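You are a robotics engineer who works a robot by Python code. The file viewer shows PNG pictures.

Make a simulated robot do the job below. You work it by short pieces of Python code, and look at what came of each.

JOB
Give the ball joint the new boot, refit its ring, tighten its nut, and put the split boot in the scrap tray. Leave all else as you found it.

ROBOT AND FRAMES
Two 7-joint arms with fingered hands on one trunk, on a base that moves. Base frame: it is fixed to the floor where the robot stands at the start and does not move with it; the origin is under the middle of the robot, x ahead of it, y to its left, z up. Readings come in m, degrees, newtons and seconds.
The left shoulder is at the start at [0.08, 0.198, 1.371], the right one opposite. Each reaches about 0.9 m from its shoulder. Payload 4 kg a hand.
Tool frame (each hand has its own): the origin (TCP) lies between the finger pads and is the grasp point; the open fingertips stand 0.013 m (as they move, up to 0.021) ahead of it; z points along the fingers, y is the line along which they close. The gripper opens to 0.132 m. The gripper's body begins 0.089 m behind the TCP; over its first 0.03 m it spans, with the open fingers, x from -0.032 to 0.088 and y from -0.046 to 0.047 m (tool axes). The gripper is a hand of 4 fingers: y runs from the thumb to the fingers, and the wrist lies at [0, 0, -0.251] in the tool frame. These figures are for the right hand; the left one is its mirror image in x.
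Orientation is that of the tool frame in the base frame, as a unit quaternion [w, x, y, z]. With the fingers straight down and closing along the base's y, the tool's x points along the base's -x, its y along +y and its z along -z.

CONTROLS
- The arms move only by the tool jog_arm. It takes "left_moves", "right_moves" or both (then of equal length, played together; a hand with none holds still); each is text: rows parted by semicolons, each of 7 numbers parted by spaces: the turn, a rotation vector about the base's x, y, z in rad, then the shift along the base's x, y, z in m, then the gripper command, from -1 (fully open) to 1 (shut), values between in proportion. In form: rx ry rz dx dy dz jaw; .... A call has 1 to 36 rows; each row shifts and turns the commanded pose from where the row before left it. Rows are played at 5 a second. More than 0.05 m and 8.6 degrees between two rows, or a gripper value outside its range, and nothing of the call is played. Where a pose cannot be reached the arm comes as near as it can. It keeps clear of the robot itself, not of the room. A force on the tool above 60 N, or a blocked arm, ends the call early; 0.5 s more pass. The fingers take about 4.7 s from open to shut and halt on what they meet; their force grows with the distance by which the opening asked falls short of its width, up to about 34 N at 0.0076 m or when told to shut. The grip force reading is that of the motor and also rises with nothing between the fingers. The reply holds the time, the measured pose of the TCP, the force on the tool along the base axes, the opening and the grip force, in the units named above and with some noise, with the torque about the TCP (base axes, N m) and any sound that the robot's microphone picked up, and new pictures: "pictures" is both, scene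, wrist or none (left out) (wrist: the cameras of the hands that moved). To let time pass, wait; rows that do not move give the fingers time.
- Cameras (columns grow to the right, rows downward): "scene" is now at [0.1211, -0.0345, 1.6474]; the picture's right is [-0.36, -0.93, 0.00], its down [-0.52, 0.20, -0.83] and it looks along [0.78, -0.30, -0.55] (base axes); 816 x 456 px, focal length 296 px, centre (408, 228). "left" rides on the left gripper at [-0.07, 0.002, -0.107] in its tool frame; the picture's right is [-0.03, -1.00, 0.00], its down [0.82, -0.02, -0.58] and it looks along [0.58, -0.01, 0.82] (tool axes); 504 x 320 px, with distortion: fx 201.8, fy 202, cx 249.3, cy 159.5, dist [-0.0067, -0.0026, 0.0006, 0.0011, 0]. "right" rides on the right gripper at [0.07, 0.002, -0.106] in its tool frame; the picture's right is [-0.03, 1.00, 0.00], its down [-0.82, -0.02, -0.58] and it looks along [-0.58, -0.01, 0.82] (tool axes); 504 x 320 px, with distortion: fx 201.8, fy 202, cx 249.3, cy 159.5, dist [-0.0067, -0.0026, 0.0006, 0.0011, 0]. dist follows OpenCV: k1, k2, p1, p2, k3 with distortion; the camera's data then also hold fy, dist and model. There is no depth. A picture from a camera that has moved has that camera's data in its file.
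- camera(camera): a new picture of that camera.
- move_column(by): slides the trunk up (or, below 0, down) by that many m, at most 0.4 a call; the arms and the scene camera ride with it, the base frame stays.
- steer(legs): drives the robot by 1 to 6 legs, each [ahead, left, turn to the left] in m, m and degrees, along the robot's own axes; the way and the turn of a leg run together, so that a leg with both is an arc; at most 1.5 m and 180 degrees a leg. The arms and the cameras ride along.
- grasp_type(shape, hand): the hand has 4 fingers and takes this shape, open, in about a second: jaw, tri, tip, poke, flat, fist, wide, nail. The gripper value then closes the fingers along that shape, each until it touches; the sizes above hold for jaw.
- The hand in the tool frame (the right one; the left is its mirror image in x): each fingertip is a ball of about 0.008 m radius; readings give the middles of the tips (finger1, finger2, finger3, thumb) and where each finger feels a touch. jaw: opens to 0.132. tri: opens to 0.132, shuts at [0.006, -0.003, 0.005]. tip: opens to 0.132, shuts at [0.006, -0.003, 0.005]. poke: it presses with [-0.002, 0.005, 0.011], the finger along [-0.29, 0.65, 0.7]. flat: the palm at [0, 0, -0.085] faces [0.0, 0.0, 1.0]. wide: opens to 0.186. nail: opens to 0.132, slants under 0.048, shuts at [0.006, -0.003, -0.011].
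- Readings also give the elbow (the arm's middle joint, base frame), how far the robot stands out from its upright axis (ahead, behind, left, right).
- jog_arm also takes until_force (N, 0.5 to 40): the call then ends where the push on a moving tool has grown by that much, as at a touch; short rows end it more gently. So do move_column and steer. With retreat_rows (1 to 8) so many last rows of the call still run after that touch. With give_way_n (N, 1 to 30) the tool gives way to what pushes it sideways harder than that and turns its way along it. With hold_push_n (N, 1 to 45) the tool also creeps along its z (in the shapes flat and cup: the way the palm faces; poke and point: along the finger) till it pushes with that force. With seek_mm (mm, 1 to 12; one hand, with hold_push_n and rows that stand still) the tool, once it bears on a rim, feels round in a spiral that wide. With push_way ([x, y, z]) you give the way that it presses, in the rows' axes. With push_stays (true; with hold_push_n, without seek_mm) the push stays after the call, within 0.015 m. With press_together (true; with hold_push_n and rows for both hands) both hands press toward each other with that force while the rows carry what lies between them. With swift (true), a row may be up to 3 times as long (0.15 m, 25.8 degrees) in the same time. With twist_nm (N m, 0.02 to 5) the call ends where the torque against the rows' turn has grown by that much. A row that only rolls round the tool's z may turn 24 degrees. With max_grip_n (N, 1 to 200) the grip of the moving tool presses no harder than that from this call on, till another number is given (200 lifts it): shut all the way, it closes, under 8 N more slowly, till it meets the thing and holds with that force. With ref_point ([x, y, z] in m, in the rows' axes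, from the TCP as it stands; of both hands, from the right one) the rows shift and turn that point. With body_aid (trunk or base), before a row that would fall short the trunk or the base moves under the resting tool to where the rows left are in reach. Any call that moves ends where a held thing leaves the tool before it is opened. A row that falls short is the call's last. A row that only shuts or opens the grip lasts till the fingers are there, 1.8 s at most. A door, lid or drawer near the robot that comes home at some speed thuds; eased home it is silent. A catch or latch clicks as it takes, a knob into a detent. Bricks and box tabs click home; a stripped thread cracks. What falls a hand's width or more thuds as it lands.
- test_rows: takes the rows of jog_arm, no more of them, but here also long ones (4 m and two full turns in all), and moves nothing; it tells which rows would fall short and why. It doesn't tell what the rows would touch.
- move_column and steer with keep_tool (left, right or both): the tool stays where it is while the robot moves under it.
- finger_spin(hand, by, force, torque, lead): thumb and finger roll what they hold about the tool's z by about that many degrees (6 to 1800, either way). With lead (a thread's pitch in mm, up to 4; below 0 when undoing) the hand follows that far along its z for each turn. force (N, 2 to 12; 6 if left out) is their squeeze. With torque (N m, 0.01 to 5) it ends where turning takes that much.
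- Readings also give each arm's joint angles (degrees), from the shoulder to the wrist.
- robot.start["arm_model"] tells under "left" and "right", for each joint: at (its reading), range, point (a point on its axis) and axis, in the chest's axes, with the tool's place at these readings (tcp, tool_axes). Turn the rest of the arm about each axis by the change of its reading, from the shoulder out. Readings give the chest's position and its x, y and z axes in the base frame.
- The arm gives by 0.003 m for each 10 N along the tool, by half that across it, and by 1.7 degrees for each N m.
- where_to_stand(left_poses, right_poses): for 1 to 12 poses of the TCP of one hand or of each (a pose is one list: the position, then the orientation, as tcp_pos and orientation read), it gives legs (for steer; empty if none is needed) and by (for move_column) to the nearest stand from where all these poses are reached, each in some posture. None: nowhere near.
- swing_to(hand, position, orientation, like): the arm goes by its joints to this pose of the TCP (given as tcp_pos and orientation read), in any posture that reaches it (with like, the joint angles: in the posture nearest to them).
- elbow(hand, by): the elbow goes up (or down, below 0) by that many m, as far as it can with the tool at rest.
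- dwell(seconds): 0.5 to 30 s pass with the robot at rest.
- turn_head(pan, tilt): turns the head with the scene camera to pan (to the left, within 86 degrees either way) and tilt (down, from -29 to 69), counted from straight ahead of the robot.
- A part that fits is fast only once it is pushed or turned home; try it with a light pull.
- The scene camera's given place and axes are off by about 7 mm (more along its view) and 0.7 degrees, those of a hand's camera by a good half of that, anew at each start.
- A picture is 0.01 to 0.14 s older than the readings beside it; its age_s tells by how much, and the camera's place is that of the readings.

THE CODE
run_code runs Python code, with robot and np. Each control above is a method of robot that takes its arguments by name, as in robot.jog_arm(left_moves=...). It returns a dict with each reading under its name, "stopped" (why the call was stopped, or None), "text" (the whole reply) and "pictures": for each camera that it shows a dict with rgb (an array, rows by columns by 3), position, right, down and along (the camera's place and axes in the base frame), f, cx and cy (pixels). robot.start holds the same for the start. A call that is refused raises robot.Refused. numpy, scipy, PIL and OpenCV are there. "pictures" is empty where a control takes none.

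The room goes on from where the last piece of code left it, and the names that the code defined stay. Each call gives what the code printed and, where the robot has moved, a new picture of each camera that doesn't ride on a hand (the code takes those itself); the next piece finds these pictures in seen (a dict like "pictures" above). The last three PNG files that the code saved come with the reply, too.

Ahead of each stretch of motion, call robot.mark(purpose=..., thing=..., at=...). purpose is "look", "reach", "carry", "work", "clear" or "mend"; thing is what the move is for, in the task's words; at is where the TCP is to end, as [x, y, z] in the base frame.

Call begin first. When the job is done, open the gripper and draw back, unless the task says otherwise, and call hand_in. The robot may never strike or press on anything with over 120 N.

Request:
begin()

```text
The code runs in /workdir/runs/start0.
clock: 0.0
left_tcp_pos: [0.372, 0.1121, 0.9863]
left_orientation: [-0.001, 0.0, 1.0, 0.0]
left_force: [0.1, -0.5, -0.7]
left_ft_torque: [0.0, 0.01, 0.04]
left_opening: 0.1319
left_gripper_force: 0.0
left_shape: jaw
left_fingertips: [[-0.0175, 0.0746, 0.0053], [0.0185, 0.0736, 0.0045], [0.0178, -0.0746, 0.0046], [-0.0176, -0.0736, 0.0048]]
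left_joint angles: [-16.3, -44.6, 81.9, 78.3, 113.6, 155.3, -140.1]
left_elbow: [0.0931, 0.1947, 1.1379]
right_tcp_pos: [0.3849, -0.2489, 0.9877]
right_orientation: [0.0, 0.0, 1.0, 0.0]
right_force: [-0.1, 0.6, -0.1]
right_ft_torque: [-0.01, -0.01, -0.01]
right_opening: 0.1319
right_gripper_force: 0.0
right_shape: jaw
right_fingertips: [[0.0182, 0.0742, 0.0054], [-0.0172, 0.0739, 0.0046], [-0.0181, -0.074, 0.0044], [0.0184, -0.0735, 0.0051]]
right_joint angles: [9.7, -39.2, 75.6, 81.7, 105.8, 163.9, 6.2]
right_elbow: [0.1002, -0.1993, 1.1249]
trunk travel left (down, up): [-0.78, 0.06]
robot x, y, heading: [-0.0005, -0.0034, 0.3]
stands out: [0.467, 0.275, 0.298, 0.332]
chest position: [0.0006, -0.0002, 1.3704]
chest axes: [[1.0, 0.0, -0.0011], [0.0, 1.0, 0.0002], [0.0011, -0.0002, 1.0]]
head pan, tilt: [-20.9, 33.5]
at 0 s; pictures: scene
```

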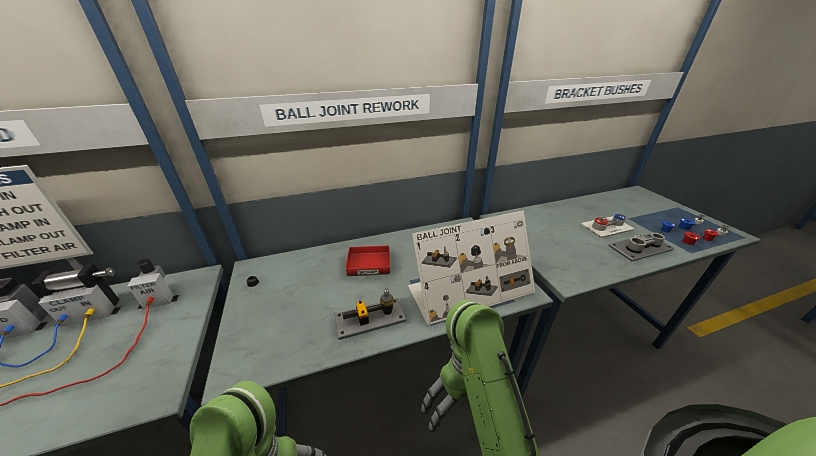

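```python
import numpy as np, cv2
from PIL import Image
print(robot.start.keys())
s=robot.start['pictures']['scene']
print({k:v for k,v in s.items() if k!='rgb'})
def crop(img,box,scale,name):
    im=Image.fromarray(img).crop(box)
    im=im.resize((int(im.width*scale),int(im.height*scale)),Image.LANCZOS)
    im.save(name)
crop(s['rgb'],(400,200,550,335),7,'a.png')
crop(s['rgb'],(230,230,420,350),6,'b.png')
print(robot.start['arm_model'])
```

```text
dict_keys(['stopped', 'text', 'clock', 'left_tcp_pos', 'left_orientation', 'left_force', 'left_ft_torque', 'left_opening', 'left_gripper_force', 'left_shape', 'left_fingertips', 'left_joint angles', 'left_elbow', 'right_tcp_pos', 'right_orientation', 'right_force', 'right_ft_torque', 'right_opening', 'right_gripper_force', 'right_shape', 'right_fingertips', 'right_joint angles', 'right_elbow', 'trunk travel left (down, up)', 'robot x, y, heading', 'stands out', 'chest position', 'chest axes', 'head pan, tilt', 'pictures', 'arm_model'])
{'position': array([ 0.1211, -0.0345,  1.6474]), 'right': array([-3.567e-01, -9.342e-01,  2.000e-04]), 'down': array([-0.5161,  0.1969, -0.8336]), 'along': array([ 0.7787, -0.2974, -0.5524]), 'f': 295.9, 'cx': 408.0, 'cy': 228.0, 'age_s': 0.092}
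{'left': {'at': [-16.31, -44.63, 81.88, 78.29, 113.61, 155.33, -140.07], 'range': [[-107.0, 107.0], [-66.0, 124.0], [-26.0, 95.0], [2.0, 147.0], [-164.0, 164.0], [-164.0, 164.0], [-172.0, 172.0]], 'point': [[0.0784, 0.1979, 0.1002], [0.0785, 0.1978, 0.0002], [-0.0346, 0.231, -0.1195], [0.0907, 0.1943, -0.2312], [0.1901, 0.1652, -0.2215], [0.3697, 0.1127, -0.1318], [0.3697, 0.1127, -0.2018]], 'axis': [[-0.0011, 0.0002, 1.0], [-0.2808, -0.9598, -0.0001], [-0.2808, -0.9598, -0.0001], [-0.2808, -0.9598, -0.0001], [-0.8655, 0.2533, -0.4322], [-0.6646, 0.5558, 0.4994], [-0.0011, 0.0002, 1.0]], 'slides': [False, False, False, False, False, False, False], 'tcp': [0.3699, 0.1126, -0.3832], 'tool_axes': [[-1.0, -0.0001, -0.001], [-0.0001, 1.0, -0.0002], [0.0011, -0.0002, -1.0]]}, 'right': {'at': [9.66, -39.2, 75.59, 81.67, 105.83, 163.87, 6.17], 'range': [[-107.0, 107.0], [-66.0, 124.0], [-26.0, 95.0], [2.0, 147.0], [-164.0, 164.0], [-164.0, 164.0], [-172.0, 172.0]], 'point': [[0.0784, -0.1972, 0.1003], [0.0785, -0.1972, 0.0003], [-0.026, -0.1794, -0.13], [0.101, -0.201, -0.2437], [0.2026, -0.2183, -0.2294], [0.383, -0.249, -0.1317], [0.3831, -0.249, -0.2017]], 'axis': [[0.0011, -0.0002, -1.0], [-0.1678, -0.9858, 0.0001], [-0.1678, -0.9858, 0.0001], [-0.1678, -0.9858, 0.0001], [0.8695, -0.1479, 0.4712], [0.8615, 0.0929, -0.4991], [0.0012, -0.0002, -1.0]], 'slides': [False, False, False, False, False, False, False], 'tcp': [0.3833, -0.2491, -0.383], 'tool_axes': [[-1.0, 0.0001, -0.0012], [0.0001, 1.0, -0.0002], [0.0012, -0.0002, -1.0]]}}
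at 0 s; pictures: a.png, b.png
```

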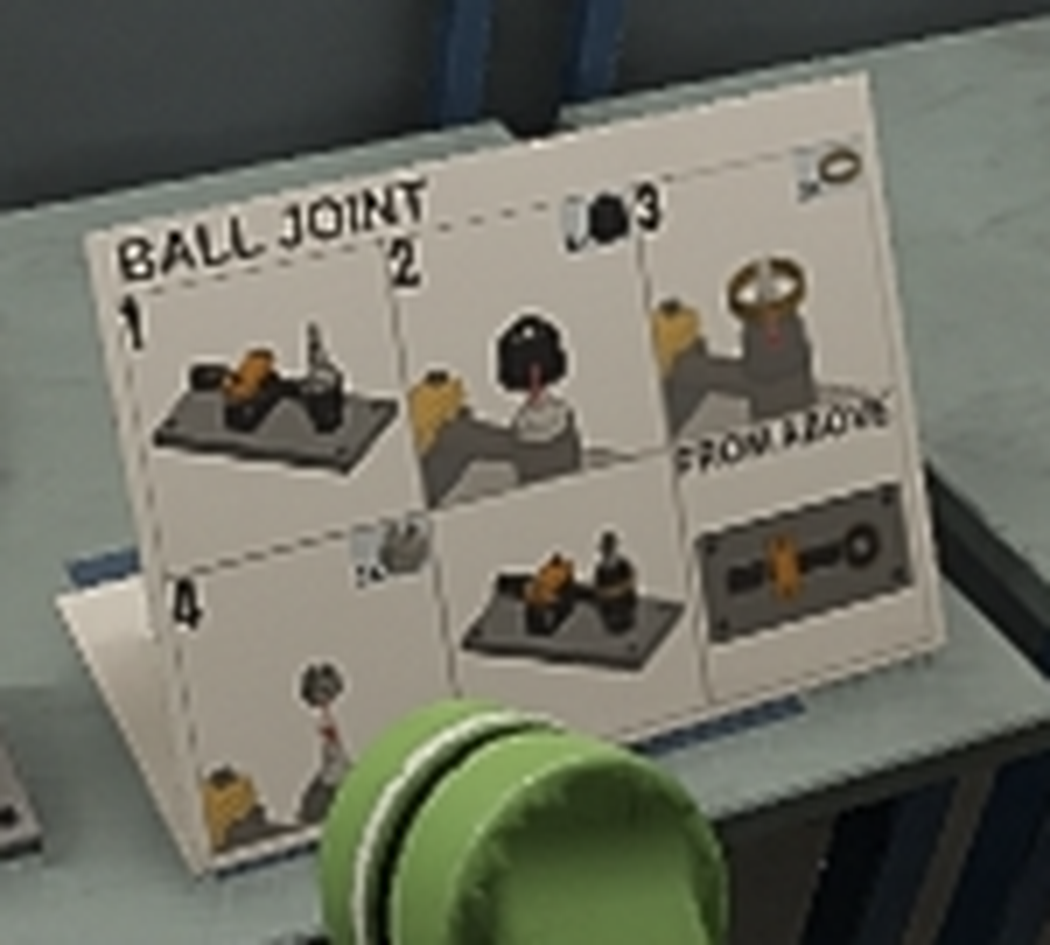

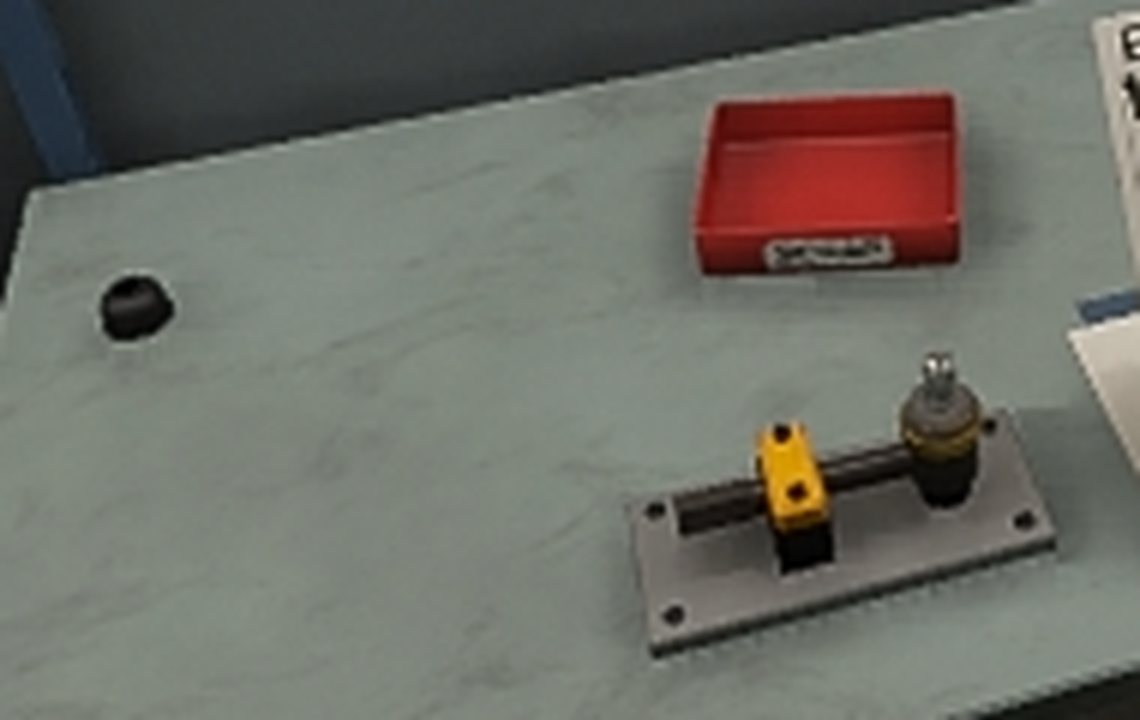

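```python
def ray(c,u,v):
    if 'dist' in c and c['dist'] is not None:
        K=np.array([[c['f'],0,c['cx']],[0,c.get('fy',c['f']),c['cy']],[0,0,1]])
        p=cv2.undistortPoints(np.array([[[u,v]]],float),K,np.array(c['dist'],float))[0,0]
        x,y=p
    else:
        x=(u-c['cx'])/c['f']; y=(v-c['cy'])/c['f']
    d=np.array(c['along'])+x*np.array(c['right'])+y*np.array(c['down'])
    return np.array(c['position']),d/np.linalg.norm(d)
def hit(c,u,v,z):
    o,d=ray(c,u,v); return o+d*(z-o[2])/d[2]
def proj(c,P):
    P=np.atleast_2d(P)-np.array(c['position'])
    X=np.stack([P@np.array(c['right']),P@np.array(c['down']),P@np.array(c['along'])],1)
    K=np.array([[c['f'],0,c['cx']],[0,c.get('fy',c['f']),c['cy']],[0,0,1]])
    dist=np.array(c['dist'],float) if c.get('dist') is not None else np.zeros(5)
    return cv2.projectPoints(X,np.zeros(3),np.zeros(3),K,dist)[0][:,0]
def avg(cam,n=6):
    ims=[]
    for i in range(n):
        r=robot.camera(camera=cam); c=r['pictures'][cam]; ims.append(c['rgb'].astype(float))
    c=dict(c); c['rgb']=np.clip(np.mean(ims,0)+.5,0,255).astype(np.uint8); c['clock']=r.get('clock'); return c
S=avg('scene',4); print(S['clock'])
crop(S['rgb'],(480,170,816,456),4,'a.png')
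crop(S['rgb'],(150,230,450,456),4,'b.png')
print(hit(S,655,347,0))
for z in (0.7,0.75,0.8,0.85,0.9):
    print(z,[np.round(hit(S,*p,z),3) for p in [(759,239),(563,299),(553,302),(235,261),(252,283),(387,313),(368,268),(300,376)]])
L=robot.camera(camera='right')['pictures']['right']; print({k:v for k,v in L.items() if k!='rgb'})
crop(L['rgb'],(0,0,504,320),2,'c.png')
```

```text
None
[ 6.28589841e-01 -1.88711787e+00  2.22044605e-16]
0.7 [array([ 0.668, -2.306,  0.7  ]), array([ 0.71 , -0.966,  0.7  ]), array([ 0.712, -0.914,  0.7  ]), array([1.486, 0.363, 0.7  ]), array([1.287, 0.276, 0.7  ]), array([ 0.906, -0.243,  0.7  ]), array([ 1.2 , -0.24,  0.7 ]), array([0.757, 0.104, 0.7  ])]
0.75 [array([ 0.639, -2.186,  0.75 ]), array([ 0.679, -0.917,  0.75 ]), array([ 0.681, -0.867,  0.75 ]), array([1.414, 0.342, 0.75 ]), array([1.226, 0.259, 0.75 ]), array([ 0.864, -0.232,  0.75 ]), array([ 1.143, -0.229,  0.75 ]), array([0.724, 0.097, 0.75 ])]
0.8 [array([ 0.61 , -2.066,  0.8  ]), array([ 0.648, -0.867,  0.8  ]), array([ 0.65 , -0.821,  0.8  ]), array([1.342, 0.321, 0.8  ]), array([1.164, 0.243, 0.8  ]), array([ 0.823, -0.221,  0.8  ]), array([ 1.086, -0.219,  0.8  ]), array([0.69, 0.09, 0.8 ])]
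0.85 [array([ 0.581, -1.946,  0.85 ]), array([ 0.617, -0.818,  0.85 ]), array([ 0.619, -0.774,  0.85 ]), array([1.27, 0.3 , 0.85]), array([1.103, 0.227, 0.85 ]), array([ 0.781, -0.21 ,  0.85 ]), array([ 1.029, -0.208,  0.85 ]), array([0.656, 0.082, 0.85 ])]
0.9 [array([ 0.552, -1.827,  0.9  ]), array([ 0.586, -0.769,  0.9  ]), array([ 0.588, -0.728,  0.9  ]), array([1.198, 0.279, 0.9  ]), array([1.041, 0.21 , 0.9  ]), array([ 0.74 , -0.199,  0.9  ]), array([ 0.972, -0.197,  0.9  ]), array([0.623, 0.075, 0.9  ])]
{'position': array([ 0.3147, -0.2479,  1.0936]), 'right': array([ 2.600e-02,  9.997e-01, -7.000e-04]), 'down': array([ 0.8151, -0.0208,  0.5791]), 'along': array([ 0.5788, -0.0156, -0.8153]), 'f': 201.8, 'cx': 249.3, 'cy': 159.5, 'fy': 202.0, 'dist': array([-0.0067, -0.0026,  0.0006,  0.0011,  0.    ]), 'model': 'radial', 'age_s': 0.107}
at 0 s; pictures: a.png, b.png, c.png
```

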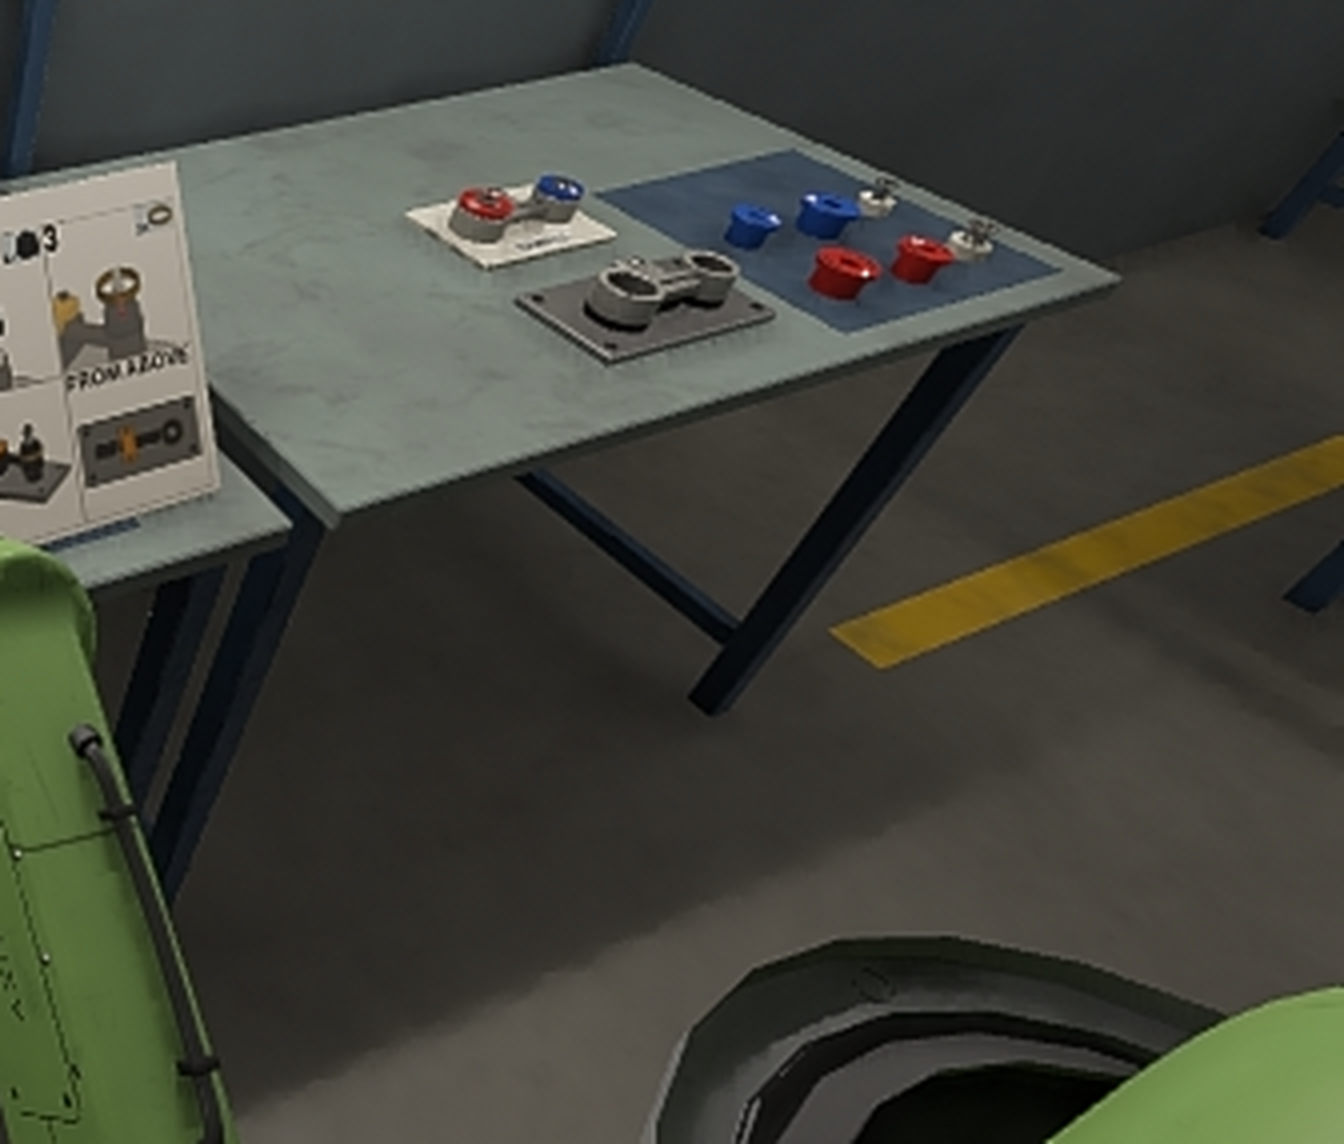

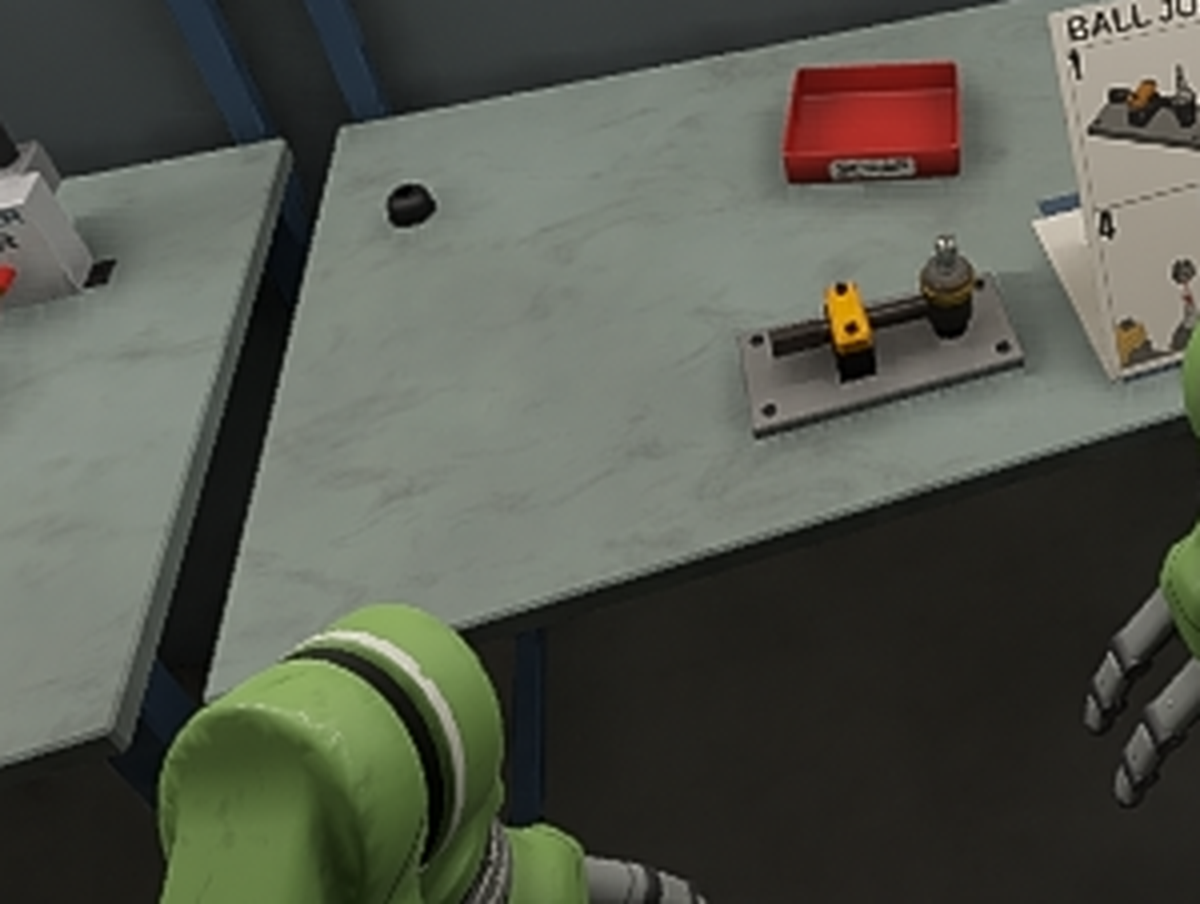

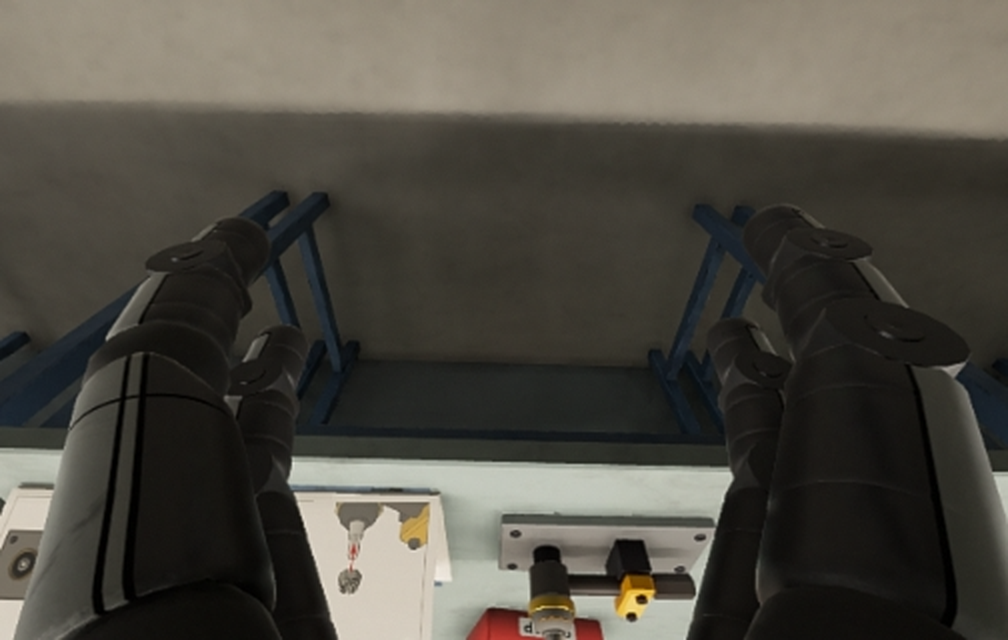

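```python
def tri(obs):
    A=np.zeros((3,3));b=np.zeros(3);R=[]
    for c,u,v in obs:
        o,d=ray(c,u,v);M=np.eye(3)-np.outer(d,d);A+=M;b+=M@o;R.append((o,M))
    p=np.linalg.solve(A,b)
    return np.round(p,4),np.round([np.linalg.norm(M@(p-o)) for o,M in R],4)
R0=avg('right',4);L0=avg('left',4)
for a,b in [((400.5,316.7),(257.5,267)),((394.8,300.8),(256.5,283)),((342.2,332.3),(350.5,268.5))]:
    print(tri([(S,a[0]-.5,a[1]-.5),(R0,b[0]-.5,b[1]-.5)]))
crop(R0['rgb'],(230,240,370,320),8,'a.png')
crop(L0['rgb'],(0,0,504,320),2,'b.png')
crop(S['rgb'],(365,280,410,320),20,'c.png')
```

```text
(array([ 0.7266, -0.2406,  0.8852]), array([0.003, 0.003]))
(array([ 0.7959, -0.244 ,  0.8861]), array([0.0021, 0.0021]))
(array([ 0.7332, -0.0534,  0.8871]), array([0.0026, 0.0026]))
at 0 s; pictures: a.png, b.png, c.png
```

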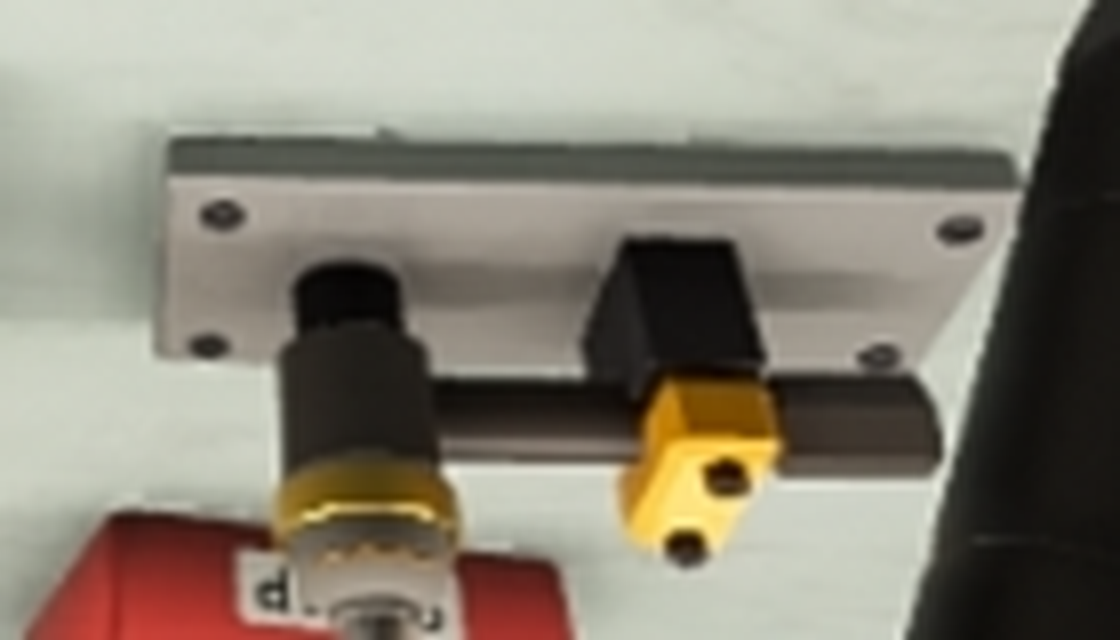

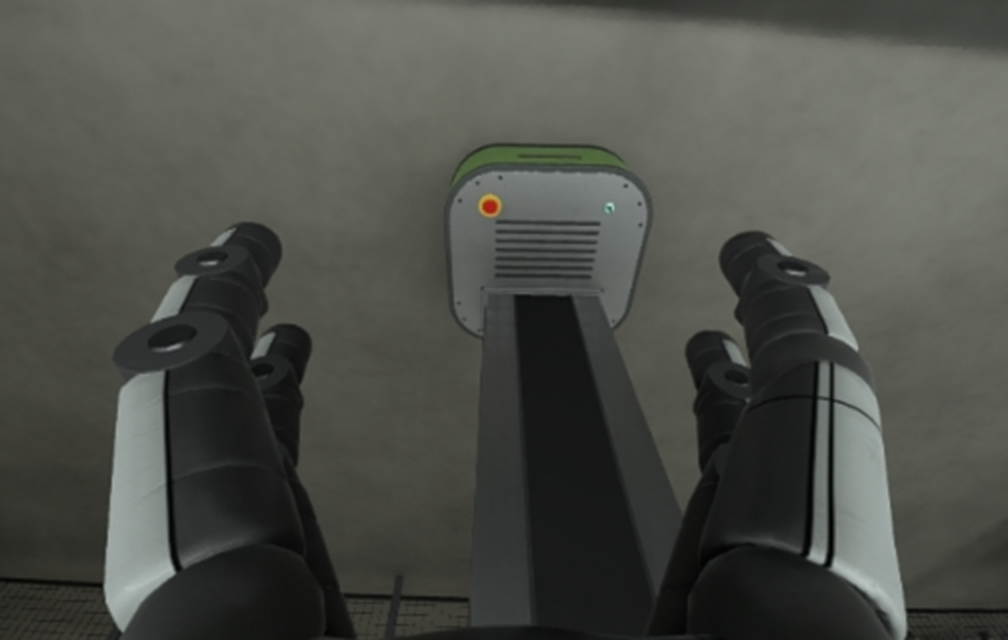

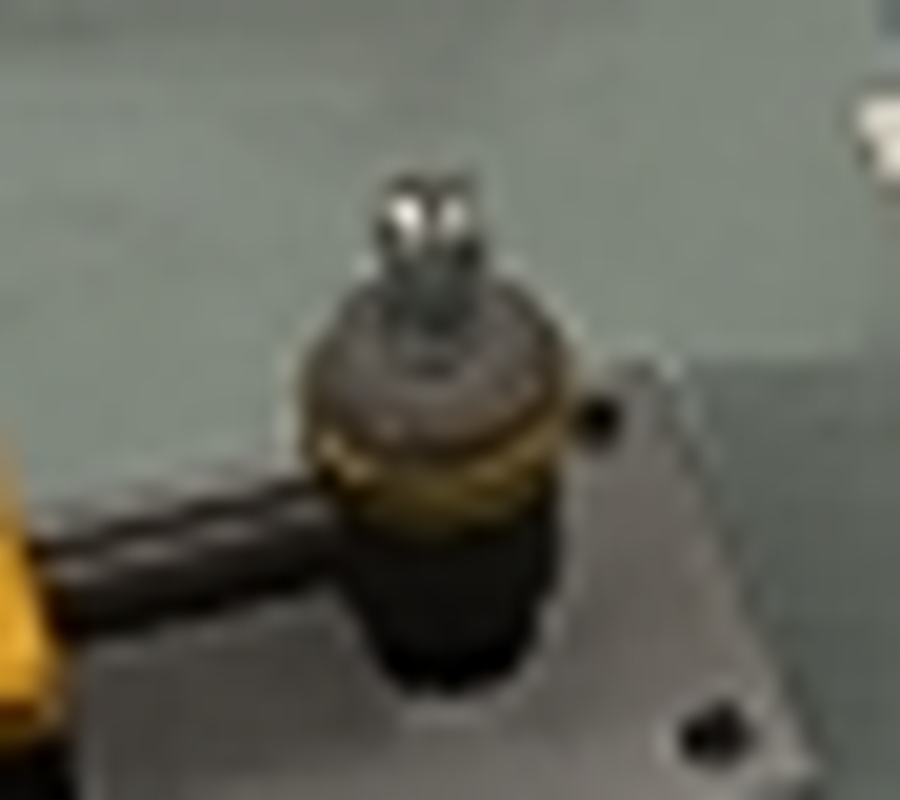

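```python
zt=0.872
for n,p in dict(boot=(252,283),trayFL=(347,275.5),trayFR=(389.5,273.5),cardL=(429,324),cardR=(535,292),cardback=(408,285),edge1=(270,386),edge2=(445,334),cornerFL=(201,405),cornerFR=(553,301),cornerBL=(235,261.5)).items():
    print(n,np.round(hit(S,*p,zt),3))
for n,p in dict(trFL=(346,268),trFR=(390,266.5),trBL=(349,247),trBR=(389.5,245.5)).items():
    print(n,np.round(hit(S,*p,zt+0.035),3))
for z in (0.97,0.98,0.99,1.0): print('nut',np.round(hit(S,386,290,z),3))
for z in (1.08,1.1,1.12,1.14): print('cardtop',np.round(hit(S,412,233,z),3),np.round(hit(S,524,210,z),3))
# legs & base
for p in [(160,98),(351,104),(175,172),(327,176)]: print('leg',np.round(hit(R0,*p,0),3))
for p in [(275,86),(224,110),(325,110),(230,165),(312,163)]: print('base top',np.round(hit(L0,*p,0.25),3))
q=[0,0,1,0]
try:
    print(robot.where_to_stand(left_poses=[[1.075,0.22,0.885]+q,[1.0,-0.2,0.92]+q,[0.762,-0.208,0.95]+q,[0.762,-0.208,1.06]+q],right_poses=[[0.762,-0.208,0.98]+q,[0.762,-0.208,1.06]+q])['text'])
    print(robot.where_to_stand(left_poses=[[1.0,-0.2,0.92]+q,[0.762,-0.208,0.95]+q,[0.762,-0.208,1.06]+q],right_poses=[[0.762,-0.208,0.98]+q,[0.762,-0.208,1.06]+q])['text'])
except Exception as e: print(e)
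```

```text
boot [1.076 0.219 0.872]
trayFL [ 0.99  -0.117  0.872]
trayFR [ 0.943 -0.272  0.872]
cardL [ 0.673 -0.317  0.872]
cardR [ 0.665 -0.729  0.872]
cardback [ 0.86  -0.317  0.872]
edge1 [0.641 0.155 0.872]
edge2 [ 0.622 -0.348  0.872]
cornerFL [0.652 0.315 0.872]
cornerFR [ 0.609 -0.757  0.872]
cornerBL [1.234 0.29  0.872]
trFL [ 0.993 -0.118  0.907]
trFR [ 0.943 -0.275  0.907]
trBL [ 1.119 -0.155  0.907]
trBR [ 1.069 -0.314  0.907]
nut [ 0.771 -0.208  0.97 ]
nut [ 0.761 -0.206  0.98 ]
nut [ 0.751 -0.203  0.99 ]
nut [ 0.742 -0.201  1.   ]
cardtop [ 0.887 -0.342  1.08 ] [ 0.879 -0.799  1.08 ]
cardtop [ 0.86  -0.331  1.1  ] [ 0.853 -0.772  1.1  ]
cardtop [ 0.833 -0.32   1.12 ] [ 0.826 -0.745  1.12 ]
cardtop [ 0.806 -0.309  1.14 ] [ 0.799 -0.718  1.14 ]
leg [ 0.665 -0.748  0.   ]
leg [0.727 0.307 0.   ]
leg [ 1.184 -0.789  0.   ]
leg [1.247 0.275 0.   ]
base top [0.212 0.003 0.25 ]
base top [0.105 0.216 0.25 ]
base top [ 0.116 -0.225  0.25 ]
base top [-0.195  0.199  0.25 ]
base top [-0.171 -0.227  0.25 ]
legs: [[0.375, 0.0, 0.0], [0.0, 0.0, -30.0]]
by: 0.0
legs: [[0.375, 0.0, 0.0], [0.0, 0.0, -30.0]]
by: 0.0
at 0 s; pictures: scene
```

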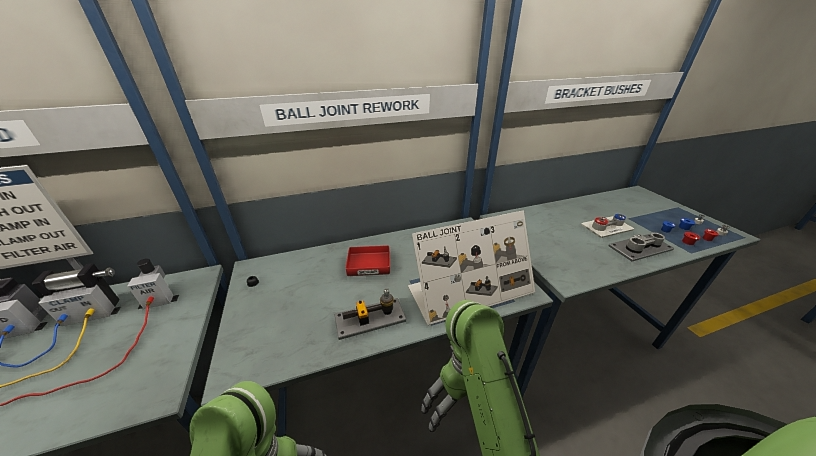

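```python
from scipy.spatial.transform import Rotation as Rot
from scipy.optimize import least_squares
AM=robot.start['arm_model']
def fk(h,q):
    m=AM[h];R=np.eye(3);t=np.zeros(3);pts=[]
    for i in range(7):
        p=np.array(m['point'][i]);a=np.array(m['axis'][i]);a=a/np.linalg.norm(a)
        pts.append(R@p+t)
        Ri=Rot.from_rotvec(a*np.radians(q[i]-m['at'][i])).as_matrix()
        t=t+R@(p-Ri@p);R=R@Ri
    return R@np.array(m['tcp'])+t,R@np.array(m['tool_axes']).T,np.array(pts)
# planar reach with the fingers straight down
m=AM['right']
rs=[]
for q2 in np.arange(-64,123,4):
  for q3 in np.arange(-24,94,4):
    for q4 in np.arange(4,146,6):
        rs.append((q2,q3,q4))
rs=np.array(rs,float)
P=np.array(m['point']);e=np.array([0.9858,-0.1678,0])
seg=[(P[2]-P[1]),(P[3]-P[2]),(P[5]-P[3])]
seg=[complex(s@e,s[2]) for s in seg];print([abs(s) for s in seg])
d=np.radians(rs-np.array(m['at'][1:4]));cs=np.cumsum(d,1)
W=sum(seg[i]*np.exp(1j*cs[:,i]) for i in range(3));fa=np.degrees(np.angle(seg[2]*np.exp(1j*cs[:,2])))
ok=(fa<27)&(fa>-90)
for z in np.arange(0.86,1.3,0.03):
    k=ok&(abs(W.imag+1.3707-0.251-z)<0.005)&(W.real>0)
    print(round(z,2),np.round([W.real[k].min(),W.real[k].max()],3))
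```

```text
[0.1679723587041737, 0.17182130441934843, 0.3071947305863172]
0.86 [0.032 0.594]
0.89 [0.055 0.606]
0.92 [0.075 0.614]
0.95 [0.107 0.624]
0.98 [0.106 0.632]
1.01 [0.103 0.637]
1.04 [0.243 0.642]
1.07 [0.521 0.645]
1.1 [0.513 0.646]
1.13 [0.491 0.647]
1.16 [0.481 0.645]
1.19 [0.477 0.643]
1.22 [0.525 0.639]
1.25 [0.557 0.633]
1.28 [0.573 0.626]
at 0 s; pictures: none, as the robot has not moved
```

```python
def show(r,hands=('left','right')):
    for l in r['text'].split('\n'):
        if l.startswith('left') and 'left' not in hands: continue
        if l.startswith('right') and 'right' not in hands: continue
        if l.startswith(('stands out','chest axes','head pan')) or '_elbow' in l: continue
        print(l)
robot.mark(purpose="reach",thing="ball joint's nut",at=[0.60,-0.44,1.037])
r=robot.move_column(by=0.05); print(r['stopped'],r['left_tcp_pos'],r['right_tcp_pos'])
r=robot.steer(legs=[[0.389,0.073,-30]]); print(r['text'])
robot.mark(purpose="look",thing="ball joint",at=list(map(float,r['right_tcp_pos'])))
r=robot.turn_head(pan=8,tilt=55); last=r
S1=avg('scene',4);L1=avg('left',4);R1=avg('right',4)
crop(L1['rgb'],(0,0,504,320),2.5,'a.png');crop(R1['rgb'],(0,0,504,320),2.5,'b.png')
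```

```text
None [0.3715, 0.1128, 1.0368] [0.3851, -0.2498, 1.0363]
clock: 4.2
left_tcp_pos: [0.7744, -0.101, 1.038]
left_orientation: [0.0, 0.242, 0.97, 0.001]
left_force: [0.3, -0.3, 0.5]
left_ft_torque: [-0.02, 0.0, -0.01]
left_opening: 0.1319
left_gripper_force: 0.1
left_shape: jaw
left_fingertips: [[-0.0175, 0.0746, 0.0053], [0.0185, 0.0736, 0.0045], [0.0178, -0.0746, 0.0046], [-0.0176, -0.0736, 0.0048]]
left_joint angles: [-16.4, -45.5, 83.2, 77.7, 113.8, 155.1, -139.9]
left_elbow: [0.5689, 0.1048, 1.188]
right_tcp_pos: [0.6172, -0.4269, 1.0371]
right_orientation: [0.0, 0.243, 0.97, 0.0]
right_force: [0.5, -0.1, -0.1]
right_ft_torque: [-0.02, 0.03, -0.01]
right_opening: 0.1319
right_gripper_force: 0.0
right_shape: jaw
right_fingertips: [[0.0182, 0.0742, 0.0054], [-0.0172, 0.0739, 0.0046], [-0.0181, -0.074, 0.0044], [0.0184, -0.0735, 0.0051]]
right_joint angles: [9.7, -40.1, 77.1, 81.0, 106.2, 163.5, 6.5]
right_elbow: [0.3909, -0.2521, 1.1754]
trunk travel left (down, up): [-0.828, 0.012]
robot x, y, heading: [0.3973, -0.0264, -27.8]
stands out: [0.464, 0.275, 0.299, 0.333]
chest position: [0.3944, -0.0254, 1.4193]
chest axes: [[0.8826, -0.47, 0.0012], [0.47, 0.8826, 0.0005], [-0.0013, 0.0001, 1.0]]
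head pan, tilt: [-20.9, 33.5]
at 6 s; pictures: scene, a.png, b.png
```

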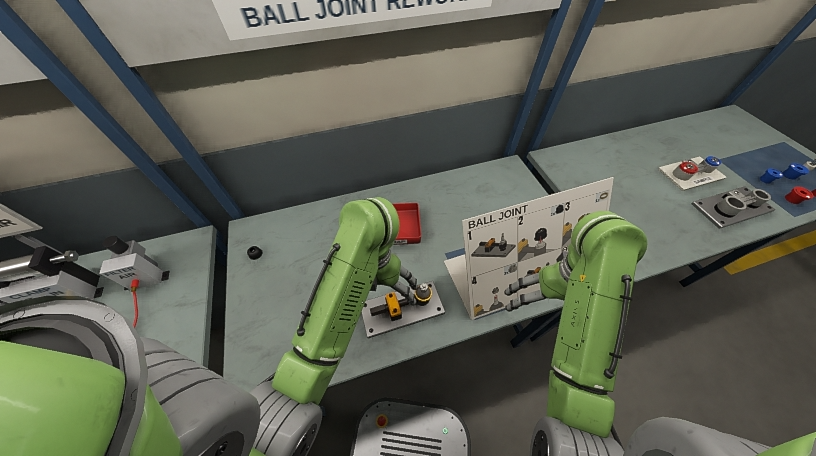

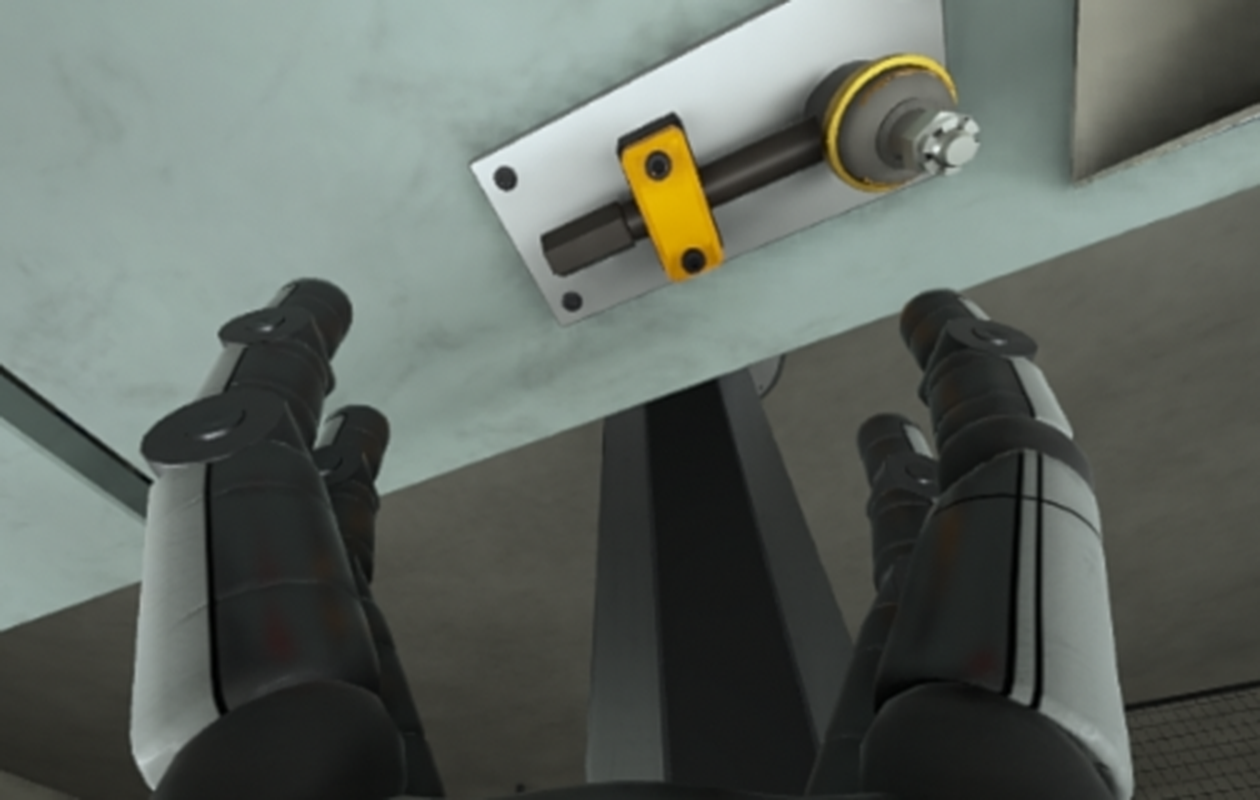

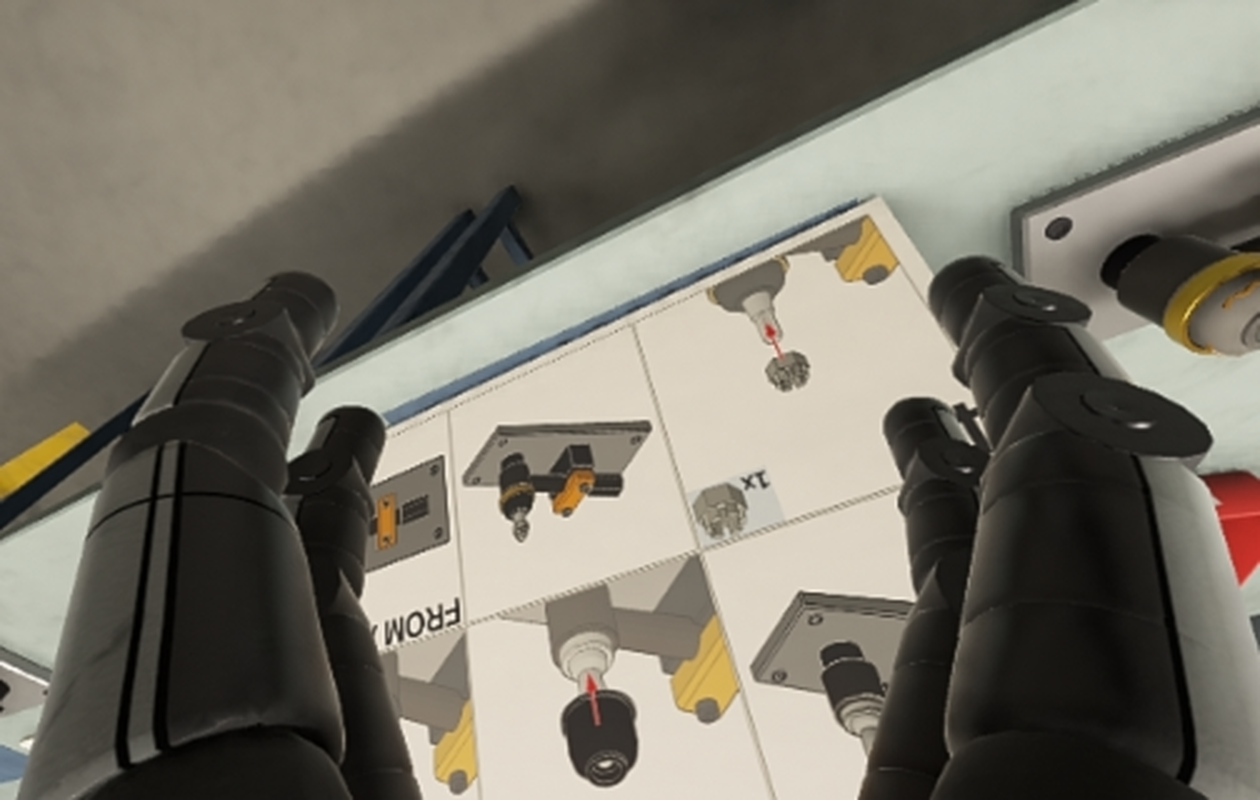

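```python
def crop(img,box,scale,name,rot=0,gamma=1):
    if gamma!=1: img=(255*(img/255.)**gamma).astype(np.uint8)
    im=Image.fromarray(img).crop(box)
    im=im.resize((int(im.width*scale),int(im.height*scale)),Image.BICUBIC)
    if rot: im=im.rotate(rot,expand=True)
    im.save(name)
crop(L1['rgb'],(300,0,420,100),10,'a.png')
crop(R1['rgb'],(170,70,504,320),4,'b.png',rot=180)
crop(S1['rgb'],(350,190,620,345),5,'c.png')
for c in (L1,R1,S1): print({k:v for k,v in c.items() if k in('position','right','down','along')})
```

```text
{'position': array([ 0.8387, -0.1321,  1.1445]), 'right': array([-4.473e-01, -8.944e-01,  6.000e-04]), 'down': array([-0.7288,  0.3649,  0.5793]), 'along': array([-0.5183,  0.2587, -0.8151])}
{'position': array([ 0.5587, -0.3934,  1.1441]), 'right': array([ 4.931e-01,  8.700e-01, -1.000e-04]), 'down': array([ 0.7107, -0.4029,  0.5767]), 'along': array([ 0.5017, -0.2844, -0.817 ])}
{'position': array([ 0.4963, -0.0677,  1.6627]), 'right': array([-3.426e-01, -9.395e-01, -4.000e-04]), 'down': array([-0.7697,  0.281 , -0.5733]), 'along': array([ 0.5387, -0.1961, -0.8193])}
at 6 s; pictures: a.png, b.png, c.png
```

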